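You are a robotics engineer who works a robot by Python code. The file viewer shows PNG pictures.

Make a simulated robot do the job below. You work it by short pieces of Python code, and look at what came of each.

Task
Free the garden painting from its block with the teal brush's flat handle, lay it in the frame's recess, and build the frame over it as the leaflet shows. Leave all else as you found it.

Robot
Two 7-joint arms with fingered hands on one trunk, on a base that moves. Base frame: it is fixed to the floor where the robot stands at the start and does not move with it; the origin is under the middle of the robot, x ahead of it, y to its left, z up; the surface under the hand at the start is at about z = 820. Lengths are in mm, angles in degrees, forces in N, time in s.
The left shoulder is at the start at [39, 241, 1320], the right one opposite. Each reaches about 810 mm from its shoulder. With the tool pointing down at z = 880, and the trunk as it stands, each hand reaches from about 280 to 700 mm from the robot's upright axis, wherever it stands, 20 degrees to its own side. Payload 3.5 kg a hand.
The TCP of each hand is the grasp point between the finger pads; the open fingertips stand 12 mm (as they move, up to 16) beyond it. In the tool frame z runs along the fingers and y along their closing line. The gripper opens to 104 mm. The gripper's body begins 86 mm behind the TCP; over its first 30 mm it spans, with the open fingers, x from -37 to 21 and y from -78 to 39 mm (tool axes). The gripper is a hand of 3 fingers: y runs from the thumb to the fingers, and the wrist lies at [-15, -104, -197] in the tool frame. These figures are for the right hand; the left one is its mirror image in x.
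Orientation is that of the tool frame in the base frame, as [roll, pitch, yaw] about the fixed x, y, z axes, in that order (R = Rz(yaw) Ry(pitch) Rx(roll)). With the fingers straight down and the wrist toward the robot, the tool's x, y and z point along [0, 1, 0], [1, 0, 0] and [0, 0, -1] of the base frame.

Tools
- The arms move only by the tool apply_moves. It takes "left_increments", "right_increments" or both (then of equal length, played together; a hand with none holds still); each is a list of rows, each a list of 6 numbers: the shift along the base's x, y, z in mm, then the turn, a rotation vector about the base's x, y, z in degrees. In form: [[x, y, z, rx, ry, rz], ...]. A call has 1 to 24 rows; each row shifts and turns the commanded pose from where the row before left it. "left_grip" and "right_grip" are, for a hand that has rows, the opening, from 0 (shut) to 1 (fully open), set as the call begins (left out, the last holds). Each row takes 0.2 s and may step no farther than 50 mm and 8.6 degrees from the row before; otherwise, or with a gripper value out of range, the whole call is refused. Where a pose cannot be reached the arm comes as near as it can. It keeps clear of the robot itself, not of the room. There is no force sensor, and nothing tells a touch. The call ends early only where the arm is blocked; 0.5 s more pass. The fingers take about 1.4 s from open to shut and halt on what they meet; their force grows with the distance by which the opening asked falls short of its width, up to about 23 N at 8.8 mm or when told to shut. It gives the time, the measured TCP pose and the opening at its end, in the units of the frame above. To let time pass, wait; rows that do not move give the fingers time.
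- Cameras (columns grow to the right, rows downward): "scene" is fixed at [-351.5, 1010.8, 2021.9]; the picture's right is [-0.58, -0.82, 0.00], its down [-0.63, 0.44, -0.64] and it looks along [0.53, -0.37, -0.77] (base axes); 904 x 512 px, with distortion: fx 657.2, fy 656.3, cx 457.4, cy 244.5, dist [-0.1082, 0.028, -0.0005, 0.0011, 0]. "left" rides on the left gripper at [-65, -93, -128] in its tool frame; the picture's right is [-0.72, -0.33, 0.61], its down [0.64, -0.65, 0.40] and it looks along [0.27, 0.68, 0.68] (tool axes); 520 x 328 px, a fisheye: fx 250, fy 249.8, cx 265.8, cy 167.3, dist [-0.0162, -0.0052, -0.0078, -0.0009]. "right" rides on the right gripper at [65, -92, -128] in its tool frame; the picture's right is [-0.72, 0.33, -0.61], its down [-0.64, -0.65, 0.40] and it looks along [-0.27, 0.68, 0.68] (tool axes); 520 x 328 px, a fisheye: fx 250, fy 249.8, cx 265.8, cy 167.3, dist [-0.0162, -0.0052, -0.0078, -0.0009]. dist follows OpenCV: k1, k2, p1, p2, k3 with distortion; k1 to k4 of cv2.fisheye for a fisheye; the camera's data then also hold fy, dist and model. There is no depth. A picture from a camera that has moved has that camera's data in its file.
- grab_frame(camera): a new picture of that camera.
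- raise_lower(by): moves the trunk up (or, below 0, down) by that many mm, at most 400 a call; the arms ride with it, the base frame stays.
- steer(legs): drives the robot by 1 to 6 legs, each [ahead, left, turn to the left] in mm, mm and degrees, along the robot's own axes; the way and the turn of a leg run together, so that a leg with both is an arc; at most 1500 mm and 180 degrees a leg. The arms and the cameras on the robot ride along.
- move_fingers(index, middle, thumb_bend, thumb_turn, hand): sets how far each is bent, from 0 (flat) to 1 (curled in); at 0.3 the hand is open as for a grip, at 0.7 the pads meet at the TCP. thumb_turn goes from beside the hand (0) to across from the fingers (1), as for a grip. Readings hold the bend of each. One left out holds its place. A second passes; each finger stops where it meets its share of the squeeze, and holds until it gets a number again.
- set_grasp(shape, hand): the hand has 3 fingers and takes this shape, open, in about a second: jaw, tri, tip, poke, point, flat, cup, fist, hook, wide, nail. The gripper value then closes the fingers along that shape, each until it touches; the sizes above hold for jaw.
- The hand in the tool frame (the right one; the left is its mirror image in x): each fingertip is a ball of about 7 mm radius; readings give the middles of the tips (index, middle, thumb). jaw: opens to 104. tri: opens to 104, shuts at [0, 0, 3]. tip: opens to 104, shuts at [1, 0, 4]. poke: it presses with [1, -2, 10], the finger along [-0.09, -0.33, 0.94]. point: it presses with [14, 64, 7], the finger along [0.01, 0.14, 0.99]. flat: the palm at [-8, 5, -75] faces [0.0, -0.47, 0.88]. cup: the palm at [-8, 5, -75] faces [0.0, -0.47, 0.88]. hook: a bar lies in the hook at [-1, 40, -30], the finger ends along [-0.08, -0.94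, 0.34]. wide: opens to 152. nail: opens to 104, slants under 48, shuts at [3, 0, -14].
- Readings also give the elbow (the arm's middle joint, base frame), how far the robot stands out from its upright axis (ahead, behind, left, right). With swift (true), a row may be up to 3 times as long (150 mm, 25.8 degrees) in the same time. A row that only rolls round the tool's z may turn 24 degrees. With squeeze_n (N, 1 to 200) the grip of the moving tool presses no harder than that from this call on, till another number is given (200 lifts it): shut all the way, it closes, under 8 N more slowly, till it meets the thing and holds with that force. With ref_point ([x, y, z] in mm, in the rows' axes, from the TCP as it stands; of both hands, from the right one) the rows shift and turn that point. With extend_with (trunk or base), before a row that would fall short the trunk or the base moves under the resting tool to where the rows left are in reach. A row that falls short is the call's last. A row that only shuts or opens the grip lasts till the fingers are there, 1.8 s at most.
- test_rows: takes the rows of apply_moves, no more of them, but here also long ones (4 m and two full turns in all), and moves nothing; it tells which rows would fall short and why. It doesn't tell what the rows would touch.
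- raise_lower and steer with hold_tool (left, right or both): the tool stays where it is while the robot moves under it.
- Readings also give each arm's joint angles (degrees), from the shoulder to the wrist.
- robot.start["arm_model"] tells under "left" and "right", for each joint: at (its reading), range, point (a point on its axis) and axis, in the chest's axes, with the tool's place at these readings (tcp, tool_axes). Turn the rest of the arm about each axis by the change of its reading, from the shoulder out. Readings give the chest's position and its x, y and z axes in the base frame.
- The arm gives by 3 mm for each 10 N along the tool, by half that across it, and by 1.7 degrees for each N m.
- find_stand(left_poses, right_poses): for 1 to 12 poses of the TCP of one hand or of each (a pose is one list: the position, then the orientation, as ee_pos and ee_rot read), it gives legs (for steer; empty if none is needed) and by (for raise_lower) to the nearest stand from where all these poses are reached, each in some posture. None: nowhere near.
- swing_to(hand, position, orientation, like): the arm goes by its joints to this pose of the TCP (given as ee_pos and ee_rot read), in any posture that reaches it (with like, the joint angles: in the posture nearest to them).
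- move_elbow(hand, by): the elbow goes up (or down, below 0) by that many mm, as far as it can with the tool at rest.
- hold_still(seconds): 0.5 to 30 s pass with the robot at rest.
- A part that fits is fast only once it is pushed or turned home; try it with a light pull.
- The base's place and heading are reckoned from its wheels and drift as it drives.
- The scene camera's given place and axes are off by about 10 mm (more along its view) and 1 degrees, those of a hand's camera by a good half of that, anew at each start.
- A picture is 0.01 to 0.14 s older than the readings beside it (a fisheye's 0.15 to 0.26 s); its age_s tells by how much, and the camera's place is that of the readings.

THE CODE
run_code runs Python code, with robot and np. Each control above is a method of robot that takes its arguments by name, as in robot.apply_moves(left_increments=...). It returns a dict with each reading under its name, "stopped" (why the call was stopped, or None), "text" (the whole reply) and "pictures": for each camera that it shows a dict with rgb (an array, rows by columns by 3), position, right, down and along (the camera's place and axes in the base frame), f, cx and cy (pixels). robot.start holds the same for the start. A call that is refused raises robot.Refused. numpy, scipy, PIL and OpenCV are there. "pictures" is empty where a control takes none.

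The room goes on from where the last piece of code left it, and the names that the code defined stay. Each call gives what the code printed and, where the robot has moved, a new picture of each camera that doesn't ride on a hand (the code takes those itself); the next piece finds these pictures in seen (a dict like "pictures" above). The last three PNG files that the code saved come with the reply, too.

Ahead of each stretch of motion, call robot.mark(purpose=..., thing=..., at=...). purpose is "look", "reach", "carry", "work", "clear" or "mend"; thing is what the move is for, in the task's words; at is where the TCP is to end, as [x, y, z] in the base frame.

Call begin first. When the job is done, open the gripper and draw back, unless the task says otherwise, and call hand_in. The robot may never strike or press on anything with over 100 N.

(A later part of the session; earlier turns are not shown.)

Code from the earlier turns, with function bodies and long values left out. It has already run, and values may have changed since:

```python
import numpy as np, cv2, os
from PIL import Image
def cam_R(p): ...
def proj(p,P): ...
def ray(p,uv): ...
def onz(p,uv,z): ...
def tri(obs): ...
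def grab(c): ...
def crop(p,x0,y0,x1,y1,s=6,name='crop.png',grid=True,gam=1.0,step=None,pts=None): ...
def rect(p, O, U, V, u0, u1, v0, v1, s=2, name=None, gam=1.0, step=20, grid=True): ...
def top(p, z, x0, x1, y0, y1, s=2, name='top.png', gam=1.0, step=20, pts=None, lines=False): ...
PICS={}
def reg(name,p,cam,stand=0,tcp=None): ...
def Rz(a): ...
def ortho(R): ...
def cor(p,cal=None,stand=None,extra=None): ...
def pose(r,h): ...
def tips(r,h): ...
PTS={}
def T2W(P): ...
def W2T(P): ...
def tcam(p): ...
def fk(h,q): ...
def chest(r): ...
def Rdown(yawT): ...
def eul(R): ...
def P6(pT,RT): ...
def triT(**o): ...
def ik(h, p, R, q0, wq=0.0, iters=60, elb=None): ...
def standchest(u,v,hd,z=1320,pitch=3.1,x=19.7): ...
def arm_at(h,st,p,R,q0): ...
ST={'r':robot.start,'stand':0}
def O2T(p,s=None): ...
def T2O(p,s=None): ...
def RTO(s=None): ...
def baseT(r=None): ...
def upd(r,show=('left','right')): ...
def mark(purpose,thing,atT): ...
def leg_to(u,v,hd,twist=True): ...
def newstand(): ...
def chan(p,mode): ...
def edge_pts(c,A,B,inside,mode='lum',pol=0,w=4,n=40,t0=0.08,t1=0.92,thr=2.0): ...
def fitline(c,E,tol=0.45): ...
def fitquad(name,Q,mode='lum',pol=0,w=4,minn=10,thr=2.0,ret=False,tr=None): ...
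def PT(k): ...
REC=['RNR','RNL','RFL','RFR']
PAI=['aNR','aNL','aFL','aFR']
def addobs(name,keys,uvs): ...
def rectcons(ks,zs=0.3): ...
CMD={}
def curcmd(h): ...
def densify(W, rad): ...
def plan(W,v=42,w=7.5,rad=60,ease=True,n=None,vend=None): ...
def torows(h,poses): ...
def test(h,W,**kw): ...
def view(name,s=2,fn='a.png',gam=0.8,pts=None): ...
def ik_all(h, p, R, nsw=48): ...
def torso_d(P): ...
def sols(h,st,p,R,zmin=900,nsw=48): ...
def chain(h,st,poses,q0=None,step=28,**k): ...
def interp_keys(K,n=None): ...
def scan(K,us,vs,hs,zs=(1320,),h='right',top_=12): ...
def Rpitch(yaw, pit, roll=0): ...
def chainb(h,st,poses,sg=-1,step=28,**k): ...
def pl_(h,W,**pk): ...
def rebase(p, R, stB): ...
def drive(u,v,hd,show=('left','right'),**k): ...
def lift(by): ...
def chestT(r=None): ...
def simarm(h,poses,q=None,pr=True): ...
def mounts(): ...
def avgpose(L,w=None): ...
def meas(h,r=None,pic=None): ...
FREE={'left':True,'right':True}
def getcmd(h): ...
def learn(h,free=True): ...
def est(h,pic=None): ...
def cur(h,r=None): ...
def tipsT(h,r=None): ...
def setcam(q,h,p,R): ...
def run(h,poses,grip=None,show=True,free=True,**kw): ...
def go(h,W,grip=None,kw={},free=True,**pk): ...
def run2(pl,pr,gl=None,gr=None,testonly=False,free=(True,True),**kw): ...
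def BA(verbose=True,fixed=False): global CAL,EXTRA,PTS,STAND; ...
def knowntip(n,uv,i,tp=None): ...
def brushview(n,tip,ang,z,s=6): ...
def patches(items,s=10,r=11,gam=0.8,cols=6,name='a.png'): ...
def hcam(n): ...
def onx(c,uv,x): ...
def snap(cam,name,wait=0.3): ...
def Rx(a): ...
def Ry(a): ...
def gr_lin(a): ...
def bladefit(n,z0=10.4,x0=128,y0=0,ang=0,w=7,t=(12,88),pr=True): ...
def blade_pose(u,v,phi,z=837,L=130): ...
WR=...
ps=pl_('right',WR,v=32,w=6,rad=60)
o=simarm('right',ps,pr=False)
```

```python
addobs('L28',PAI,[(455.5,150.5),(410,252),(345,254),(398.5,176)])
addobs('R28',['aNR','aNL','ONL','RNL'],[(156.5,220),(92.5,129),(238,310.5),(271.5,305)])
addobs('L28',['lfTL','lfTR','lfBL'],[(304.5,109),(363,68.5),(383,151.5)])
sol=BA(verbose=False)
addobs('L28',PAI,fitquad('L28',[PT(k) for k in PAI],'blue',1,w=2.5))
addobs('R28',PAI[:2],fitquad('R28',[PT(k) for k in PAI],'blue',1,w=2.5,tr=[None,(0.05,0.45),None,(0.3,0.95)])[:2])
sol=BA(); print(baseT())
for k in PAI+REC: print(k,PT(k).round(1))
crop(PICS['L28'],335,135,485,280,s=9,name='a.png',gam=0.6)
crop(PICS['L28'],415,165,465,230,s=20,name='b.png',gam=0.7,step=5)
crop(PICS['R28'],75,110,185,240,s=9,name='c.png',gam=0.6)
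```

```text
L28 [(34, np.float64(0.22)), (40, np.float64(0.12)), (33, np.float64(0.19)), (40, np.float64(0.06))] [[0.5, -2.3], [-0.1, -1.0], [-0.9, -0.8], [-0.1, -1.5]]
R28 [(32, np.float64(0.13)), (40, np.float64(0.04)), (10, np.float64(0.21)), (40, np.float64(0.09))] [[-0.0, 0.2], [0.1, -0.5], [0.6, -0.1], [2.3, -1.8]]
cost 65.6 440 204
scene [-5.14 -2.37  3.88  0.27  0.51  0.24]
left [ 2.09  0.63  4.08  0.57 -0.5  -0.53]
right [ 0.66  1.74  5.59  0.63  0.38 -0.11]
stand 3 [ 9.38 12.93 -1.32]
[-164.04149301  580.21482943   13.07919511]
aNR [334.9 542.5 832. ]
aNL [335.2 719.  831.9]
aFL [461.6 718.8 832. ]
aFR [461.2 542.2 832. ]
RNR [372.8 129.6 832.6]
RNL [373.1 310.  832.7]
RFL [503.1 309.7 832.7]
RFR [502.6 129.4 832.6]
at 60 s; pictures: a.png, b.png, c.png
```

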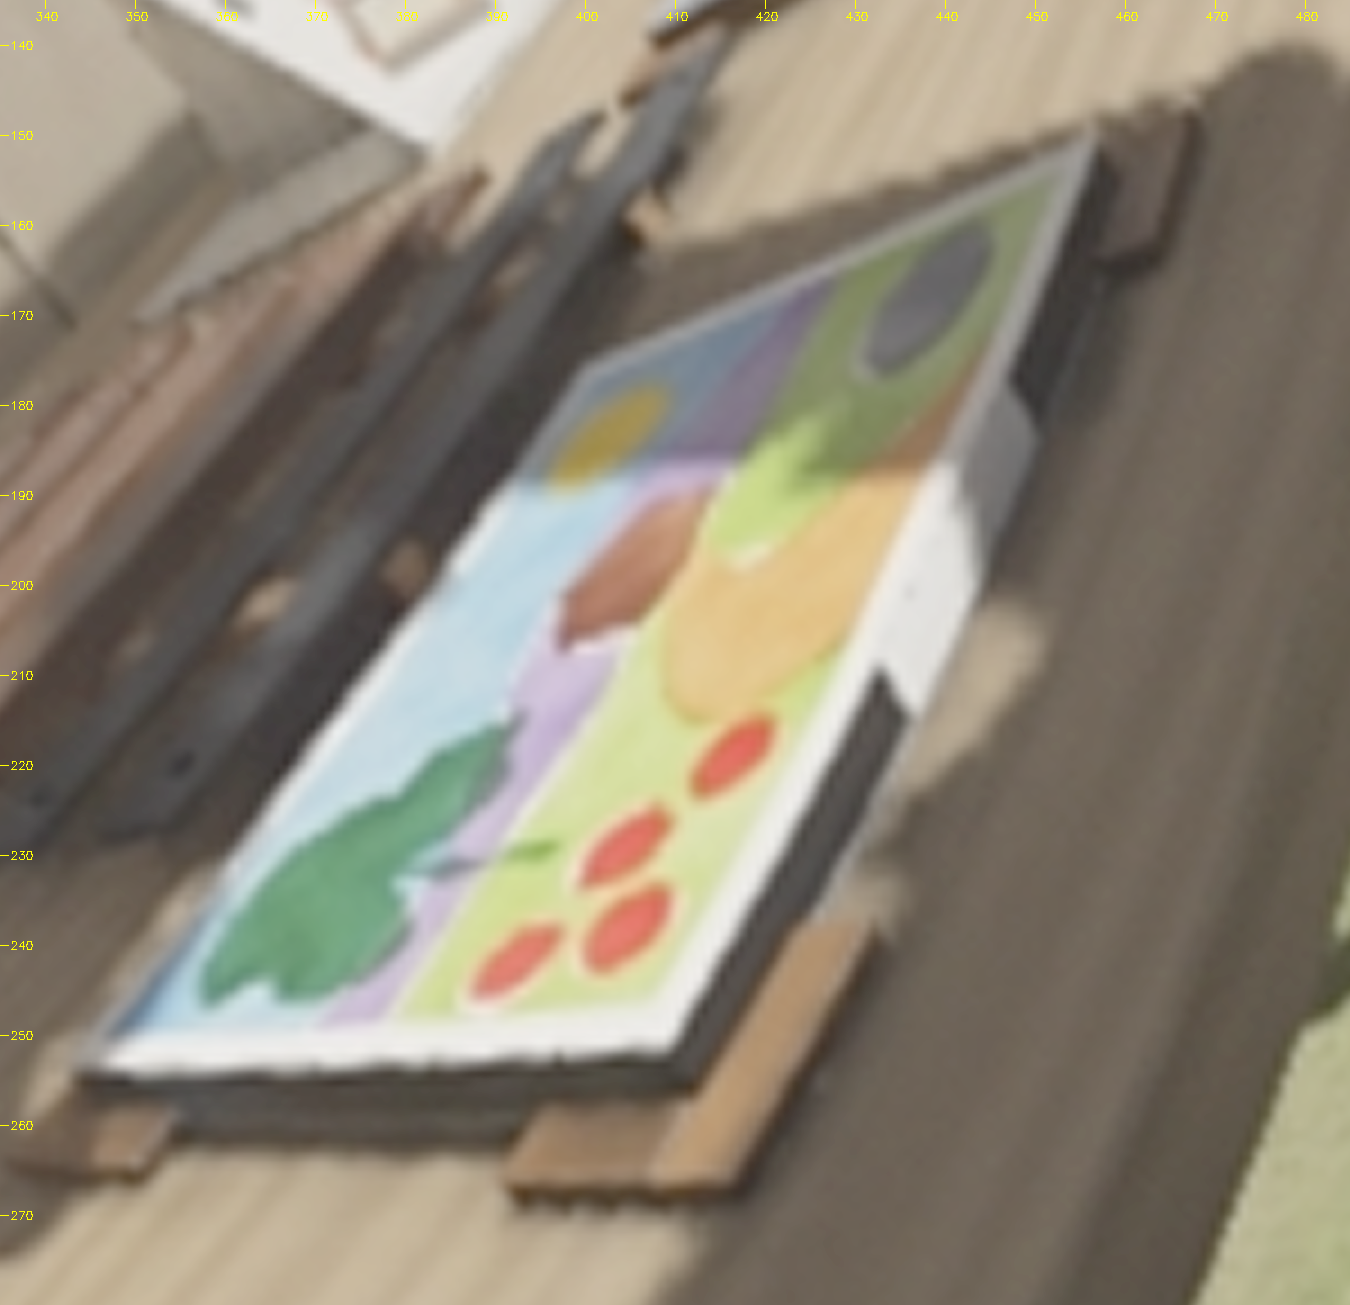

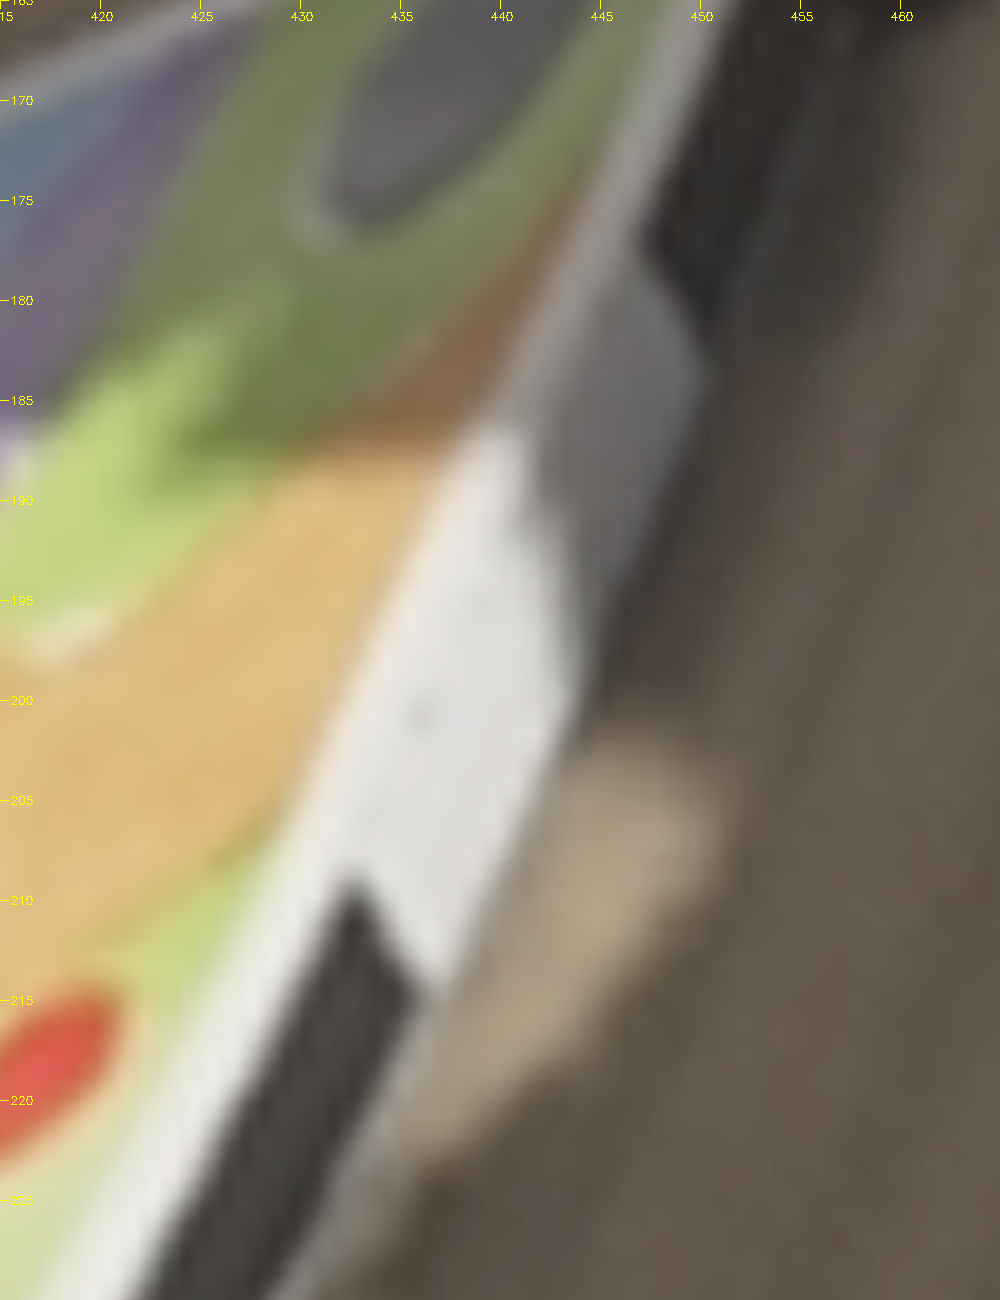

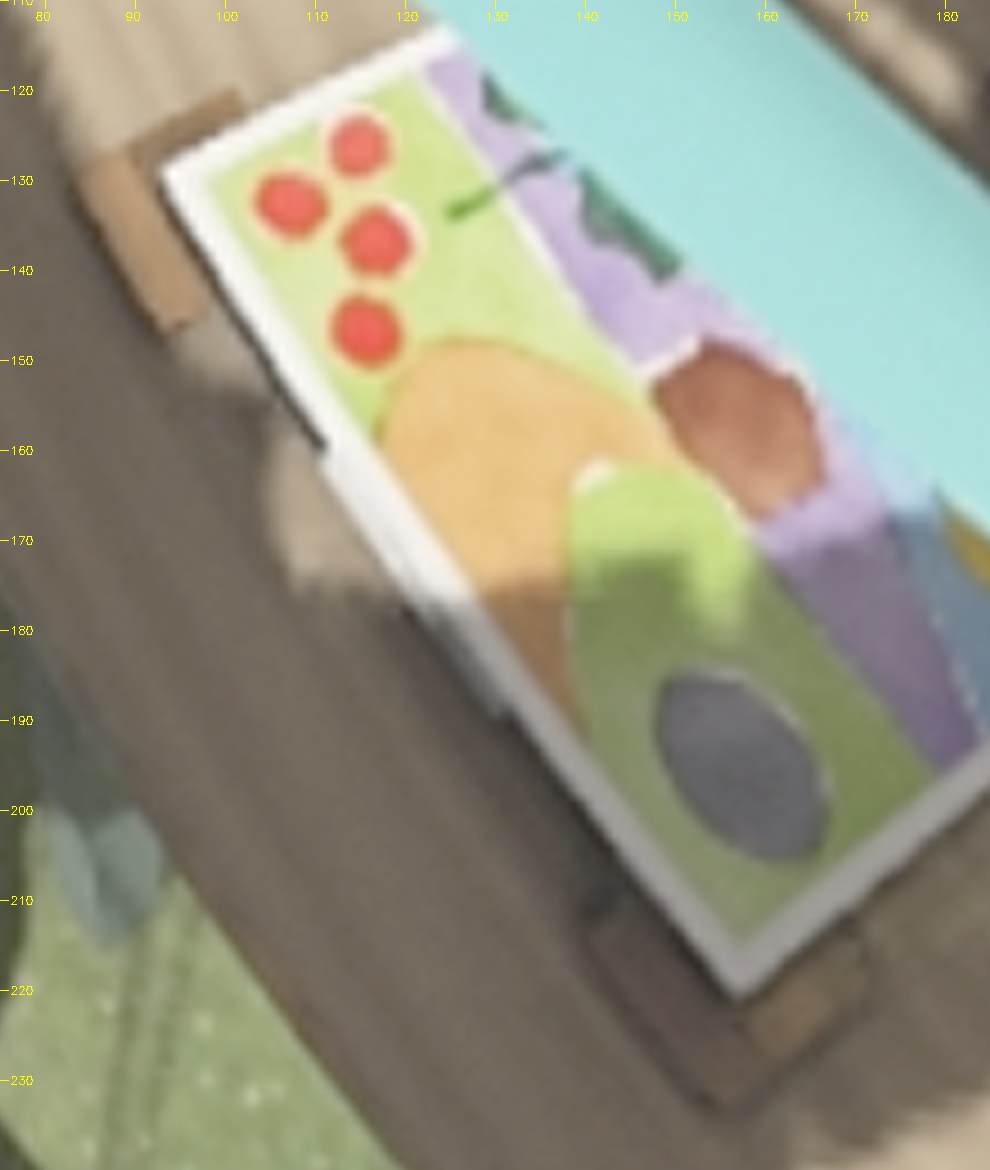

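```python
def face(n,O,U,l0,l1,z0,z1,s=8,gam=0.7,step=10,pts=None):
    im=rect(tcam(n),[O[0],O[1],z1],U,[0,0,-1],l0,l1,0,z1-z0,s,gam=gam)
    for t in range(int(np.ceil(l0/step)*step),int(l1),step): cv2.line(im,(int((t-l0)*s),0),(int((t-l0)*s),6),(255,255,0)); cv2.putText(im,str(abs(t)),(int((t-l0)*s)-10,18),0,0.38,(255,255,0))
    for z in range(int(np.ceil(z0/2)*2),int(z1),2): cv2.line(im,(0,int((z1-z)*s)),(8,int((z1-z)*s)),(255,255,0)); cv2.putText(im,str(z),(10,int((z1-z)*s)+4),0,0.35,(255,255,0))
    return im
a=face('L28',[335,0],[0,-1,0],-735,-525,812,844,s=9)
b=face('L28',[0,719],[-1,0,0],-500,-290,812,844,s=9)
c=face('L1',[335,0],[0,-1,0],-735,-525,812,844,s=9)
Image.fromarray(np.vstack([a,b,c])).save('a.png')
print(tcam('L28')['position'])
```

```text
[164.82754963 845.37028933 964.84826262]
at 60 s; pictures: a.png
```

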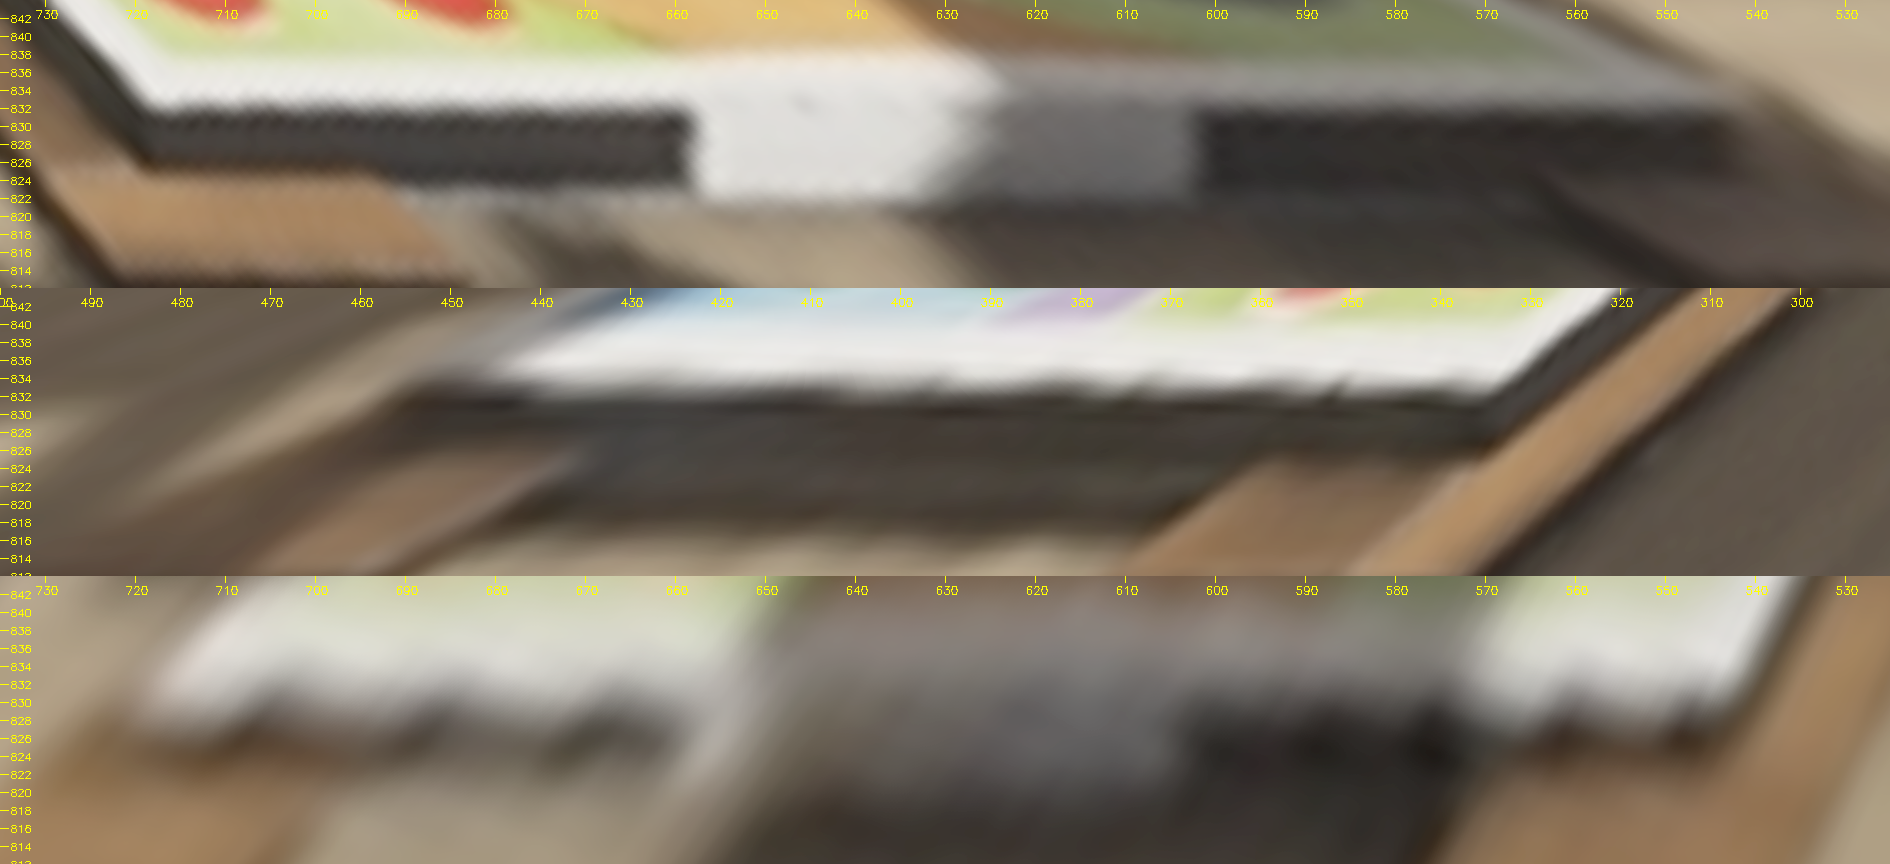

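```python
def stnow():
    cp,cR=chestT(); b=baseT(); pit=np.degrees(np.arcsin(-cR[2,0])); hd=np.degrees(np.arctan2(cR[1,0],cR[0,0]))
    return (cp[0],cp[1],hd,cp[2],pit,0.0)
print(stnow())
pe,Re=blade_pose(315,615,45,z=880)
test('right',[(pe,Re)])
Q,E=sols('right',stnow(),pe,Re); print(np.c_[Q,E].round(0))
pe2,Re2=blade_pose(350,640,45); Q,E=sols('right',stnow(),pe2,Re2); print(np.c_[Q,E][Q[:,5]<0].round(0))
Q,E=sols('right',stnow(),*cur('right')); print(np.c_[Q,E][Q[:,5]<0].round(0))
```

```text
(np.float64(-134.0068900969107), np.float64(588.953400718067), np.float64(13.110224437729432), np.float64(1274.2), np.float64(4.548242559945839), 0.0)
9 rows: right hand would fall short: row 4, 5, 6, 7, 8, 9 (row 4: joint 1, 2 at its end (1 is at the shoulder); short by 14.0 mm and 4.0 degrees; another posture of the arm reaches the last pose; with extend_with the robot looks for a place from which the rows are in reach)
right fingertips at the last pose, as now bent (base frame): [[30.0, 554.0, 876.0], [24.0, 538.0, 877.0], [-2.0, 561.0, 877.0]]
[[  89.   15. -126.  115.   59.  -96.  169.  239.  373. 1228.]
 [  84.   18. -120.  115.   55. -101.  165.  235.  356. 1204.]
 [  78.   21. -114.  115.   50. -106.  161.  228.  341. 1179.]
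 [  72.   23. -107.  115.   45. -111.  156.  217.  329. 1154.]
 [ 103.    2. -141.  115. -111.   78.   -3.  233.  434. 1293.]
 [  99.    7. -136.  115. -114.   84.   -5.  238.  413. 1273.]
 [  94.   11. -131.  115. -117.   90.   -8.  240.  392. 1251.]
 [  89.   15. -126.  115. -121.   96.  -11.  239.  373. 1228.]
 [  84.   18. -120.  115. -125.  101.  -15.  235.  356. 1204.]
 [  78.   21. -114.  115. -130.  106.  -19.  228.  341. 1179.]
 [  72.   23. -107.  115. -135.  111.  -24.  217.  329. 1154.]]
[[  16.    2.  -41.  100.  -30. -110.   88.   15.  387.  980.]
 [  95.    0. -141.  100.   68.  -76.  169.  230.  445. 1252.]
 [  91.    4. -136.  100.   64.  -81.  166.  233.  425. 1235.]
 [  87.    8. -130.  100.   60.  -86.  164.  234.  407. 1216.]
 [  83.   11. -125.  100.   55.  -91.  160.  231.  390. 1195.]
 [  78.   14. -119.  100.   50.  -96.  157.  226.  375. 1174.]
 [  73.   17. -112.  100.   45. -101.  153.  218.  362. 1152.]
 [  67.   18. -105.  100.   40. -105.  148.  207.  351. 1131.]
 [  62.   20.  -98.  100.   34. -108.  143.  194.  342. 1109.]
 [  56.   20.  -91.  100.   27. -111.  138.  179.  337. 1088.]]
[[  54.   44.  -46.  130.   40. -101.   59.  168.  213. 1137.]
 [  48.   39.  -39.  130.   36. -105.   54.  160.  230. 1110.]
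 [  43.   34.  -32.  130.   31. -109.   47.  152.  250. 1086.]
 [ 135.   39. -141.  130.   55.  -52.  101.  176.  232. 1414.]
 [ 129.   44. -133.  130.   56.  -58.   97.  181.  215. 1387.]
 [ 122.   48. -124.  130.   55.  -64.   92.  184.  201. 1357.]
 [ 113.   52. -114.  130.   54.  -70.   88.  186.  191. 1326.]
 [ 102.   54. -102.  130.   53.  -75.   83.  187.  185. 1294.]
 [  91.   54.  -90.  130.   51.  -81.   79.  186.  182. 1262.]
 [  80.   53.  -77.  130.   49.  -86.   74.  183.  184. 1229.]
 [  70.   51.  -65.  130.   46.  -91.   70.  180.  190. 1197.]
 [  61.   48.  -55.  130.   43.  -96.   65.  174.  200. 1166.]
 [ -45.  141.   39.  130.   55.  -52.  101.  176.  232. 1414.]
 [ -51.  136.   47.  130.   56.  -58.   97.  181.  215. 1387.]
 [ -58.  132.   56.  130.   55.  -64.   92.  184.  201. 1357.]]
at 60 s; pictures: scene
```

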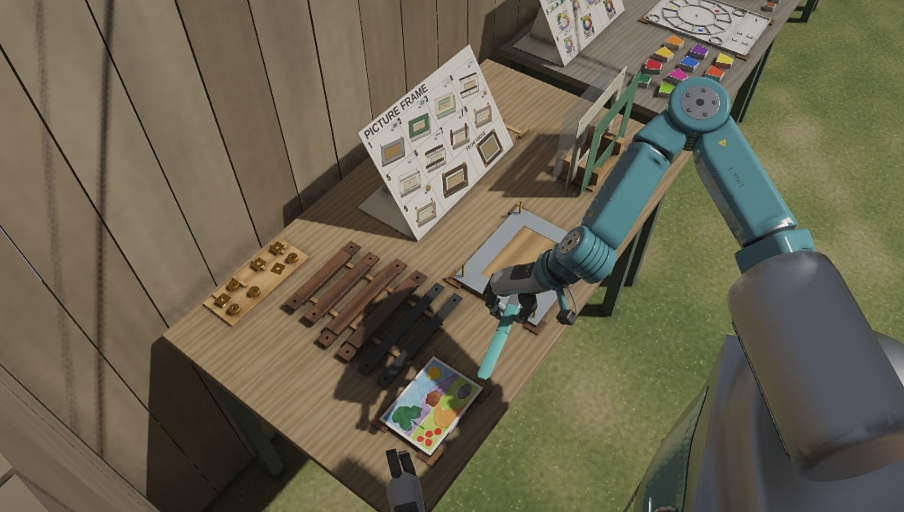

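```python
def simswing(h,q1,n=12,pts=((130,0,6),(-85,0,0))):
    cp,cR=chestT(); q0=np.array(ST['r'][h+'_joint angles'])
    for t in np.linspace(0,1,n):
        p,R,P,_=fk(h,q0+(np.array(q1)-q0)*t); p=cp+cR@p; R=cR@R
        print(round(t,2),p.round(0),R[:,2].round(2),[(p+R@np.array(x)).round(0).tolist() for x in pts],'elb',(cp+cR@P[3]).round(0))
pe,Re=blade_pose(315,615,55,z=930)
Q,E=sols('right',stnow(),pe,Re); Q=Q[Q[:,5]<0]; print(Q.round(0))
qt=Q[np.argmin(np.abs(Q[:,0]-80))]; simswing('right',qt)
```

```text
[[ 111.   10. -140.  125.   64.  -78.  168.]
 [ 107.   15. -135.  125.   62.  -84.  165.]
 [ 102.   19. -130.  125.   59.  -90.  161.]
 [  96.   23. -124.  125.   56.  -96.  158.]
 [  90.   26. -118.  125.   52. -102.  153.]
 [  84.   29. -111.  125.   48. -107.  149.]
 [  77.   31. -103.  125.   43. -112.  144.]]
0.0 [ 316.  499. 1060.] [-0.  0. -1.] [[286.0, 626.0, 1054.0], [336.0, 417.0, 1060.0]] elb [ 182.  210. 1379.]
0.09 [ 351.  392. 1072.] [ 0.05 -0.04 -1.  ] [[365.0, 521.0, 1061.0], [343.0, 307.0, 1075.0]] elb [ 140.  162. 1386.]
0.18 [ 353.  301. 1070.] [ 0.06 -0.03 -1.  ] [[405.0, 420.0, 1063.0], [319.0, 223.0, 1071.0]] elb [  98.  121. 1374.]
0.27 [ 333.  240. 1049.] [ 0.04  0.02 -1.  ] [[414.0, 342.0, 1048.0], [280.0, 174.0, 1045.0]] elb [  63.   92. 1343.]
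0.36 [ 306.  218. 1011.] [ 0.01  0.11 -0.99] [[406.0, 301.0, 1015.0], [241.0, 164.0, 1005.0]] elb [  41.   75. 1299.]
0.45 [281. 233. 968.] [-0.03  0.21 -0.98] [[392.0, 302.0, 973.0], [209.0, 189.0, 961.0]] elb [  35.   73. 1249.]
0.55 [263. 278. 931.] [-0.08  0.29 -0.95] [[377.0, 340.0, 934.0], [188.0, 238.0, 925.0]] elb [  46.   85. 1201.]
0.64 [249. 338. 907.] [-0.14  0.34 -0.93] [[362.0, 403.0, 907.0], [175.0, 298.0, 903.0]] elb [  73.  110. 1162.]
0.73 [238. 402. 898.] [-0.19  0.33 -0.92] [[346.0, 474.0, 896.0], [167.0, 355.0, 896.0]] elb [ 110.  147. 1139.]
0.82 [230. 455. 901.] [-0.2   0.27 -0.94] [[329.0, 539.0, 897.0], [164.0, 400.0, 900.0]] elb [ 151.  192. 1134.]
0.91 [229. 491. 912.] [-0.15  0.15 -0.98] [[316.0, 587.0, 907.0], [171.0, 428.0, 911.0]] elb [ 190.  241. 1150.]
1.0 [240. 508. 930.] [ 0. -0. -1.] [[315.0, 615.0, 924.0], [192.0, 439.0, 930.0]] elb [ 221.  292. 1183.]
at 60 s; pictures: none, as the robot has not moved
```

```python
def swing(h,pT,RT,like=None):
    a=dict(hand=h,position=[float(x) for x in T2O(pT)],orientation=[float(x) for x in eul(RTO()@RT)])
    if like is not None: a['like']=[float(x) for x in like]
    r=robot.swing_to(**a); ST['r']=r; CMD.pop(h,None); FREE[h]=True; upd(r,(h,)); return r
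pe,Re=blade_pose(315,615,57,z=950)
Q,E=sols('right',stnow(),pe,Re); Q=Q[Q[:,5]<0]; qt=Q[np.argmin(np.abs(Q[:,0]-90))]; print(qt.round(0))
mark('carry','teal brush',pe)
try:
    swing('right',pe,Re,qt)
    snap('right','R29');snap('left','L29'); bladefit('R29',z0=7.3,ang=1.5,y0=4,x0=131)
    view('R29',pts=[PT(k) for k in PAI]); view('L29',fn='b.png',pts=[PT(k) for k in PAI])
except robot.Refused as e: print('refused',e)
```

```text
[  93.   28. -116.  127.   53. -102.  150.]
refused it found no way there; nothing moved
at 60 s; pictures: scene
```

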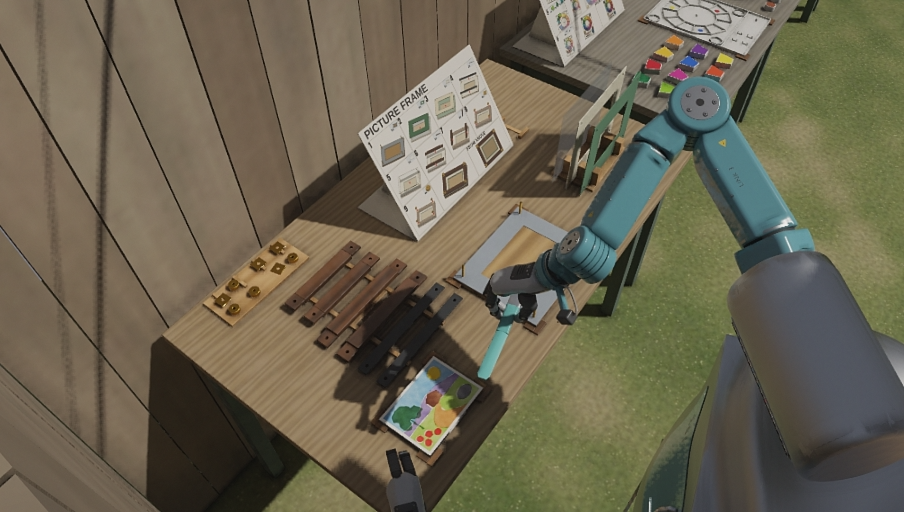

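```python
def swingcost(h,q1):
    cp,cR=chestT(); q0=np.array(ST['r'][h+'_joint angles']); P=[];tl=0
    for t in np.linspace(0,1,15):
        p,R,_,_=fk(h,q0+(np.array(q1)-q0)*t); P.append(cp+cR@p); tl=max(tl,np.degrees(np.arccos(-(cR@R)[2,2])))
    P=np.array(P); d=P[-1]-P[0]; L=np.linalg.norm(d); s=np.clip((P-P[0])@d/L**2,0,1); dev=np.linalg.norm(P-P[0]-s[:,None]*d,axis=1).max()
    return dev,min(P[0,2],P[-1,2])-P[:,2].min(),np.linalg.norm(np.diff(P,axis=0),axis=1).sum(),tl,P[:,2].min()
res=[]
for u in(240,290,340):
  for v in(300,350,400,450):
    for z in(940,1000):
      for yaw in(-20,10):
        Q,E=sols('right',stnow(),[u,v,z],Rdown(yaw),nsw=24)
        for q in Q:
            if q[5]<0 and q[1]<85:
                dev,sink,L,tl,zm=swingcost('right',q)
                if dev<170 and sink<35: res.append((round(L+np.linalg.norm(np.array([u,v,z])-[240,510,880])),round(dev),round(sink),round(tl),u,v,z,yaw,q.round(0).tolist()))
res.sort(); 
for x in res[:12]: print(x)
```

```text
(475, 33, 0, 1, 240, 300, 940, 10, [-61.0, 78.0, 34.0, 139.0, 27.0, -51.0, 64.0])
(501, 56, 0, 5, 290, 300, 1000, 10, [-28.0, 74.0, 22.0, 135.0, 47.0, -64.0, 46.0])
(509, 65, 0, 3, 240, 300, 940, 10, [-41.0, 66.0, 21.0, 139.0, 32.0, -58.0, 48.0])
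(521, 74, 0, 5, 290, 300, 940, 10, [-25.0, 79.0, 4.0, 130.0, 35.0, -52.0, 56.0])
(525, 92, 0, 9, 290, 350, 1000, 10, [7.0, 76.0, -14.0, 138.0, 42.0, -71.0, 57.0])
(548, 89, 0, 6, 240, 300, 940, 10, [-32.0, 53.0, 19.0, 139.0, 34.0, -66.0, 34.0])
(550, 100, 0, 10, 290, 350, 1000, 10, [1.0, 63.0, -3.0, 138.0, 40.0, -80.0, 46.0])
(554, 80, 0, 8, 290, 300, 1000, 10, [-16.0, 61.0, 18.0, 135.0, 46.0, -75.0, 35.0])
(557, 93, 0, 7, 290, 300, 940, 10, [-20.0, 66.0, 7.0, 130.0, 37.0, -61.0, 42.0])
(560, 128, 0, 9, 290, 350, 940, 10, [-1.0, 67.0, -15.0, 132.0, 31.0, -67.0, 53.0])
(582, 139, 0, 10, 290, 350, 940, 10, [21.0, 78.0, -42.0, 132.0, 30.0, -60.0, 66.0])
(586, 138, 0, 10, 290, 350, 940, 10, [-5.0, 54.0, -4.0, 132.0, 30.0, -74.0, 40.0])
at 60 s; pictures: none, as the robot has not moved
```

```python
Q,E=sols('right',stnow(),[290,345,980],Rdown(8),nsw=48); Q=Q[(Q[:,5]<0)&(Q[:,1]<88)]
for q in Q: print(q.round(0),np.round(swingcost('right',q)))
qt=Q[np.argmin(np.abs(Q[:,2]+45))]
ps=plan([(np.array([290,345,980.]),Rdown(8)),blade_pose(315,615,50,z=880),blade_pose(350,640,45)])
o=simarm('right',ps,q=qt)
```

```text
[ -1.  64.  -5. 136.  36. -76.  49.] [107.   0. 349.  10. 980.]
[ -2.  58.  -1. 136.  35. -80.  44.] [113.   0. 367.  10. 980.]
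[ -2.  51.   2. 136.  34. -84.  38.] [120.   0. 389.  11. 980.]
[ -1.  44.   5. 136.  32. -88.  32.] [129.   0. 413.  12. 980.]
[ -0.  37.   8. 136.  30. -92.  25.] [138.   0. 438.  13. 980.]
[  1.  31.  10. 136.  27. -95.  19.] [148.   0. 466.  14. 980.]
[  3.  24.  13. 136.  24. -99.  13.] [160.   0. 495.  15. 980.]
[   4.   18.   16.  136.   21. -101.    6.] [173.   0. 526.  17. 980.]
[   6.   11.   19.  136.   17. -104.   -1.] [186.   0. 560.  19. 980.]
[   9.    5.   22.  136.   13. -105.   -8.] [202.   0. 596.  21. 980.]
[  11.   -1.   25.  136.    9. -107.  -15.] [218.   0. 636.  23. 980.]
[  14.   -7.   28.  136.    4. -108.  -23.] [237.   0. 679.  25. 980.]
[  95.   85. -113.  136.   36.  -59.   74.] [171.   0. 502.  13. 980.]
[ 29.  83. -45. 136.  37. -63.  68.] [117.   0. 373.  11. 980.]
[  8.  77. -20. 136.  37. -68.  62.] [102.   0. 335.   9. 980.]
[  1.  71. -10. 136.  37. -72.  55.] [102.   0. 336.   9. 980.]
[285. 358. 972.] q [ 29.  78. -45. 138.  32. -71.  72.] e 0.0 elb [  57.   88. 1206.] wr [ 182.  335. 1170.]
[276. 385. 957.] q [ 29.  67. -48. 138.  25. -85.  79.] e 0.1 elb [  74.  113. 1157.] wr [ 171.  376. 1154.]
[267. 411. 941.] q [ 30.  57. -51. 137.  17. -97.  85.] e 0.1 elb [  87.  147. 1113.] wr [ 162.  416. 1138.]
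[258. 438. 925.] q [  30.   47.  -55.  134.   11. -107.   90.] e 0.1 elb [  95.  186. 1078.] wr [ 154.  456. 1123.]
[249. 464. 910.] q [  31.   38.  -59.  130.    6. -114.   97.] e 0.2 elb [ 102.  225. 1055.] wr [ 148.  496. 1107.]
[240. 491. 894.] q [  58.   36.  -91.  124.   26. -114.  130.] e 0.0 elb [ 180.  259. 1118.] wr [ 144.  535. 1092.]
[237. 510. 881.] q [  63.   29.  -97.  117.   33. -114.  142.] e 0.0 elb [ 197.  294. 1125.] wr [ 147.  566. 1078.]
[249. 537. 852.] q [  61.   23.  -97.  106.   33. -111.  143.] e 0.0 elb [ 194.  326. 1111.] wr [ 162.  597. 1049.]
[258. 548. 837.] q [  60.   20.  -97.  100.   32. -109.  142.] e 0.0 elb [ 192.  341. 1105.] wr [ 173.  611. 1034.]
at 60 s; pictures: none, as the robot has not moved
```

```python
try:
    swing('right',[290,345,980],Rdown(8),qt)
    snap('right','R29'); bladefit('R29',z0=7.3,ang=1.5,y0=4,x0=131)
    W=[([300,470,920],Rdown(-15)),blade_pose(312,612,48,z=860)]
    test('right',W,v=35,rad=80); test('right',W+[blade_pose(312,612,45),blade_pose(350,640,45)],v=35,rad=80)
    view('R29',pts=[PT(k) for k in PAI+REC])
except robot.Refused as e: print('refused',e)
```

```text
right t 62.9 [288.9 346.2 978.6] z [ 0.002 -0.003 -1.   ] y [0.99  0.138 0.001] w 18.5 elb [  46.   81. 1227.] q [27, 82, -42, 136, 36, -64, 68]
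R29 tip x 130.3 y 2.2 ang 0.24 width tip 21.61 root 22.44 y at TCP 1.7
9 rows: every row is in reach
right fingertips at the last pose, as now bent (base frame): [[37.0, 548.0, 857.0], [31.0, 532.0, 858.0], [5.0, 553.0, 858.0]]
11 rows: every row is in reach
right fingertips at the last pose, as now bent (base frame): [[56.0, 589.0, 834.0], [50.0, 573.0, 835.0], [25.0, 596.0, 835.0]]
at 63 s; pictures: scene, a.png
```

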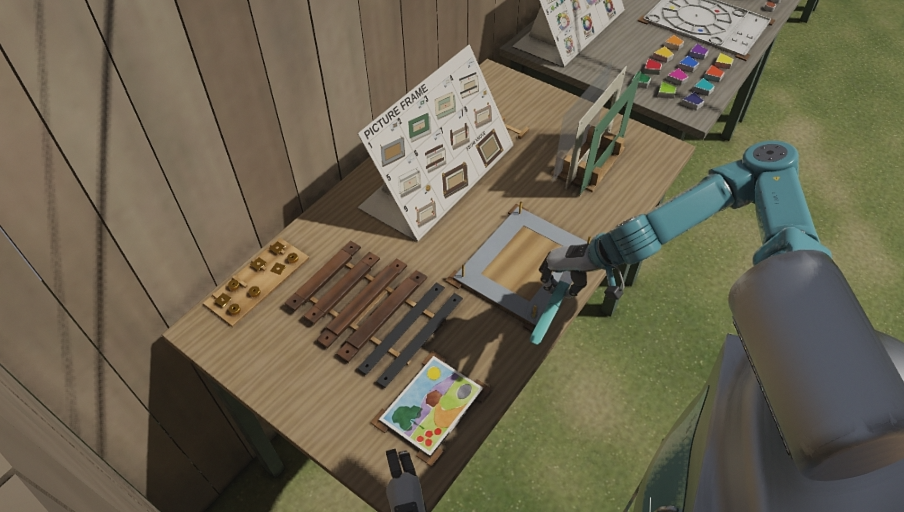

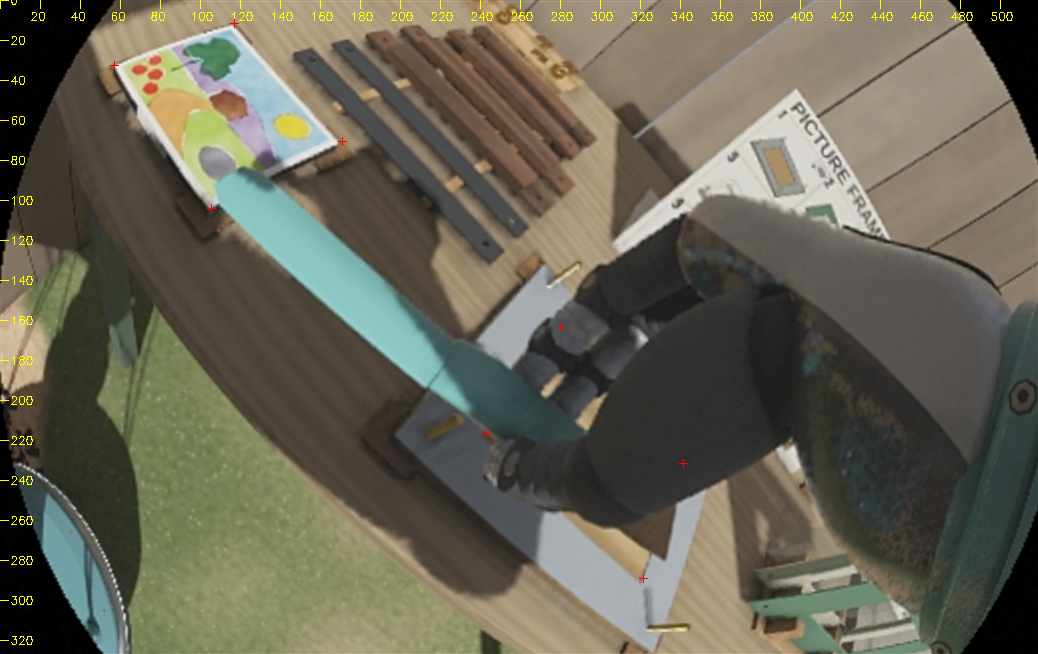

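```python
addobs('R29',PAI,fitquad('R29',[PT(k) for k in PAI],'blue',1,w=3,tr=[None,None,None,(0.05,0.5)]))
addobs('R29',['ONL','ONR'],[(197.7,217.5),(327.5,325.5)])
sol=BA(verbose=False)
def bp(u,v,phi,z,L=130.3,yb=2.0,roll=2.0,pit=0.0):
    # tool pose that puts the blade tip's middle at (u,v); z is the TCP height; pit>0 lowers the tip
    R=Rz(phi)@Ry(pit)@Rx(-roll)@Rdown(-90); t=R@np.array([L,yb,7.3]); return np.array([u-t[0],v-t[1],z]),R
print(np.allclose(bp(0,0,180,0)[1],Rx(2)@Rdown(90)))
W=[([295,470,920],Rdown(-15)),bp(318,613,45,848)]
PR=pl_('right',W,v=32,rad=80,vend=10); PL=pl_('left',[([385,768,870],Rpitch(-15,50))],n=len(PR))
mark('reach','garden painting',W[-1][0])
run2(PL,PR,testonly=True)
```

```text
R29 [(32, np.float64(0.11)), (40, np.float64(0.06)), (40, np.float64(0.09)), (40, np.float64(0.08))] [[-1.5, 0.3], [-0.7, 0.5], [-0.7, 0.8], [-1.2, 0.7]]
True
11 every row is in reach
left fingertips at the last pose, as now bent (base frame): [[96.0, 835.0, 884.0], [95.0, 852.0, 884.0], [69.0, 838.0, 853.0]]
right fingertips at the last pose, as now bent (base frame): [[32.0, 553.0, 846.0], [26.0, 537.0, 847.0], [1.0, 560.0, 846.0]]
at 63 s; pictures: scene
```

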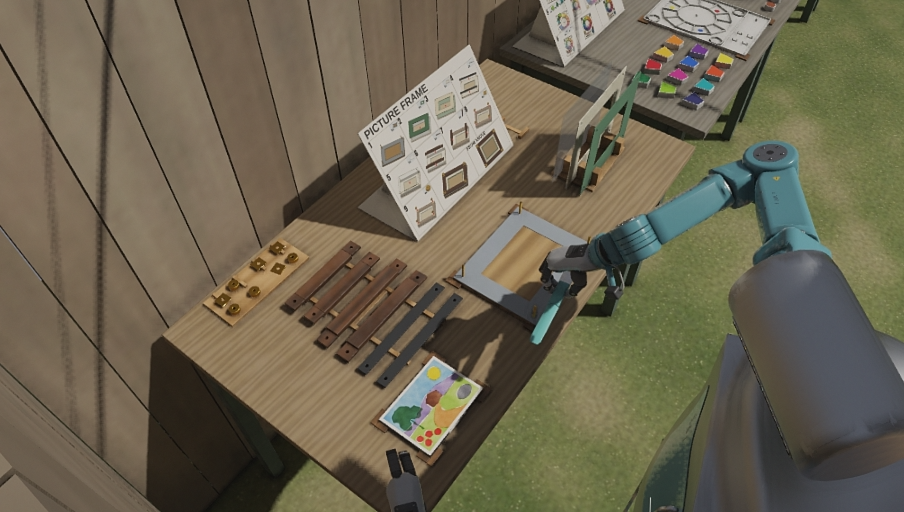

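```python
run2(PL,PR)
snap('right','R30');snap('left','L30'); bladefit('R30',z0=7.3,ang=1,y0=3,x0=131)
view('R30',pts=[PT(k) for k in PAI]); view('L30',fn='b.png',pts=[PT(k) for k in PAI])
```

```text
left t 65.5 [385.6 766.5 871. ] z [ 0.74  -0.198 -0.643] y [ 0.622 -0.165  0.766] w 26.5 elb [-96. 828. 980.] q [13, -2, -11, 74, 102, -17, -104]
right t 65.5 [225.4 521.  849.2] z [ 0.027 -0.021 -0.999] y [ 0.708 -0.705  0.034] w 18.4 elb [  2. 353. 975.] q [12, 8, -45, 110, -31, -115, 90]
   err [array([ 1.1, -1.1,  0.6]), array([ 2.1, -2. ,  0.8])]
R30 tip x 130.5 y 2.3 ang 0.08 width tip 21.69 root 22.15 y at TCP 2.1
at 66 s; pictures: scene, a.png, b.png
```

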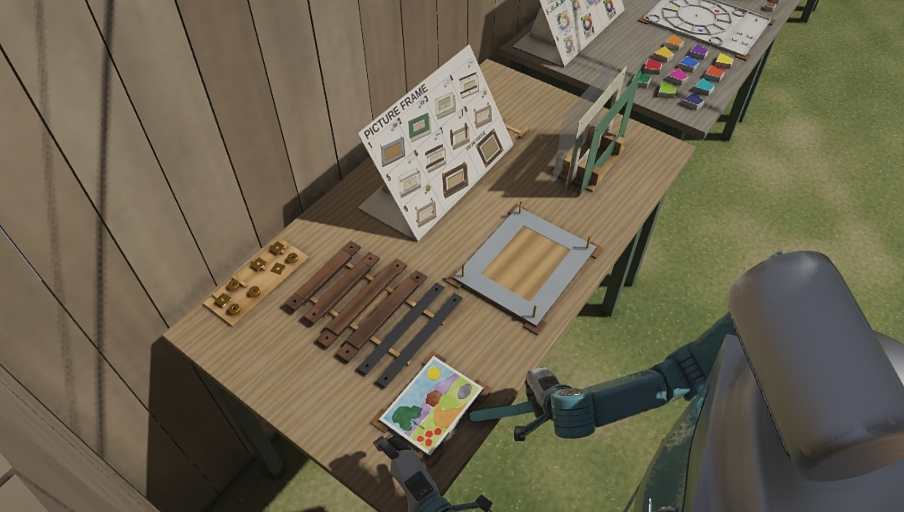

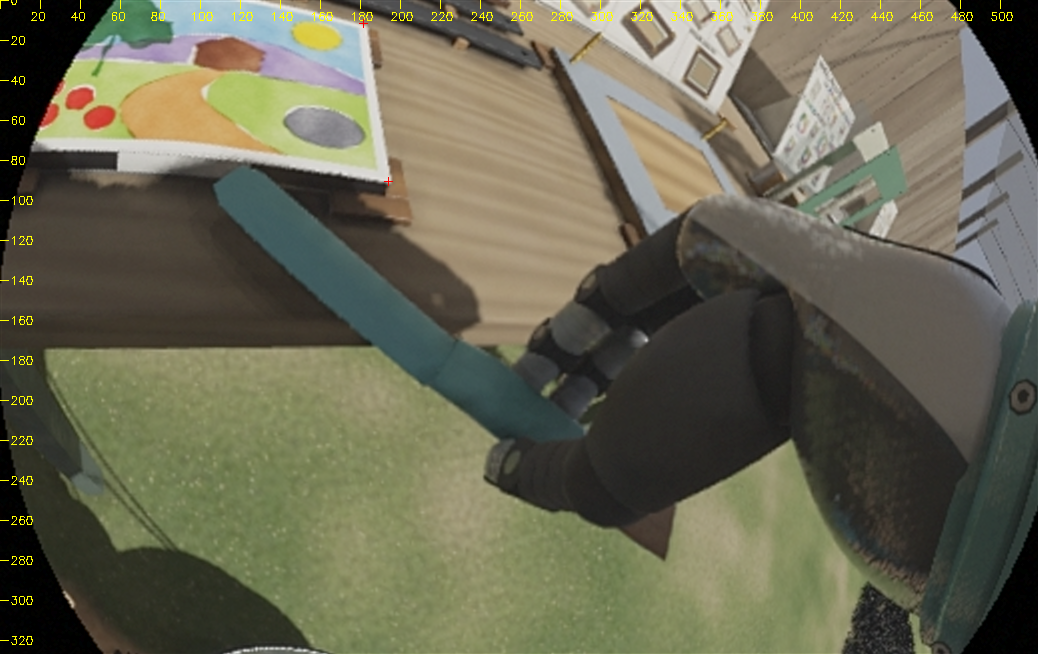

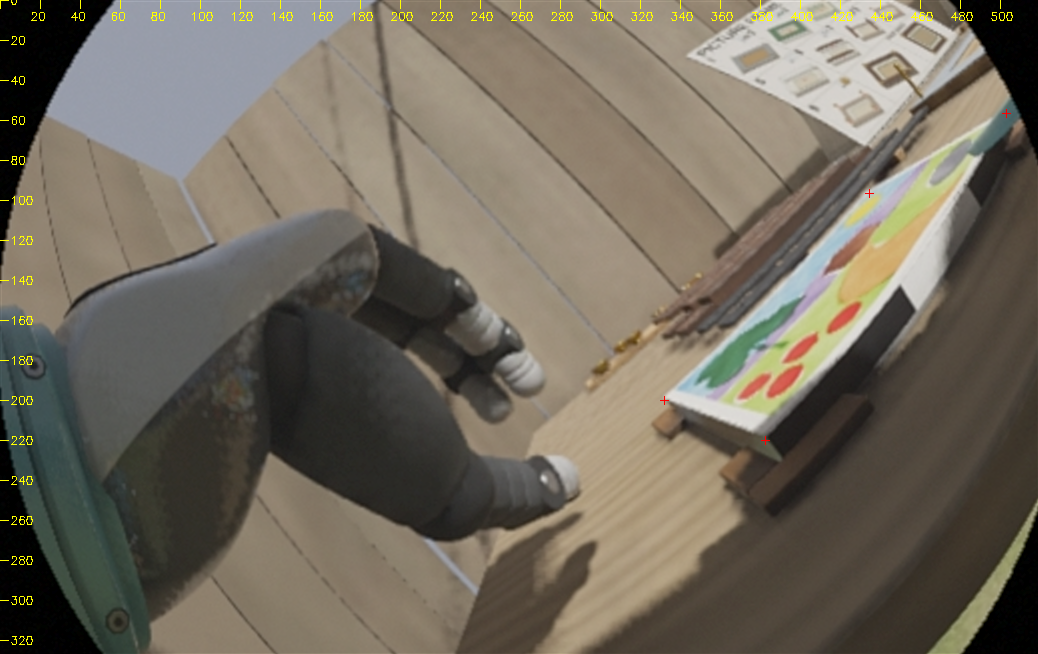

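```python
crop(PICS['L30'],425,40,519,175,s=10,name='a.png',gam=0.6,step=5)
crop(PICS['R30'],40,60,210,125,s=11,name='b.png',gam=0.6,step=5)
crop(PICS['L30'],320,130,470,270,s=9,name='c.png',gam=0.6,step=10)
```

```text
at 66 s; pictures: a.png, b.png, c.png
```

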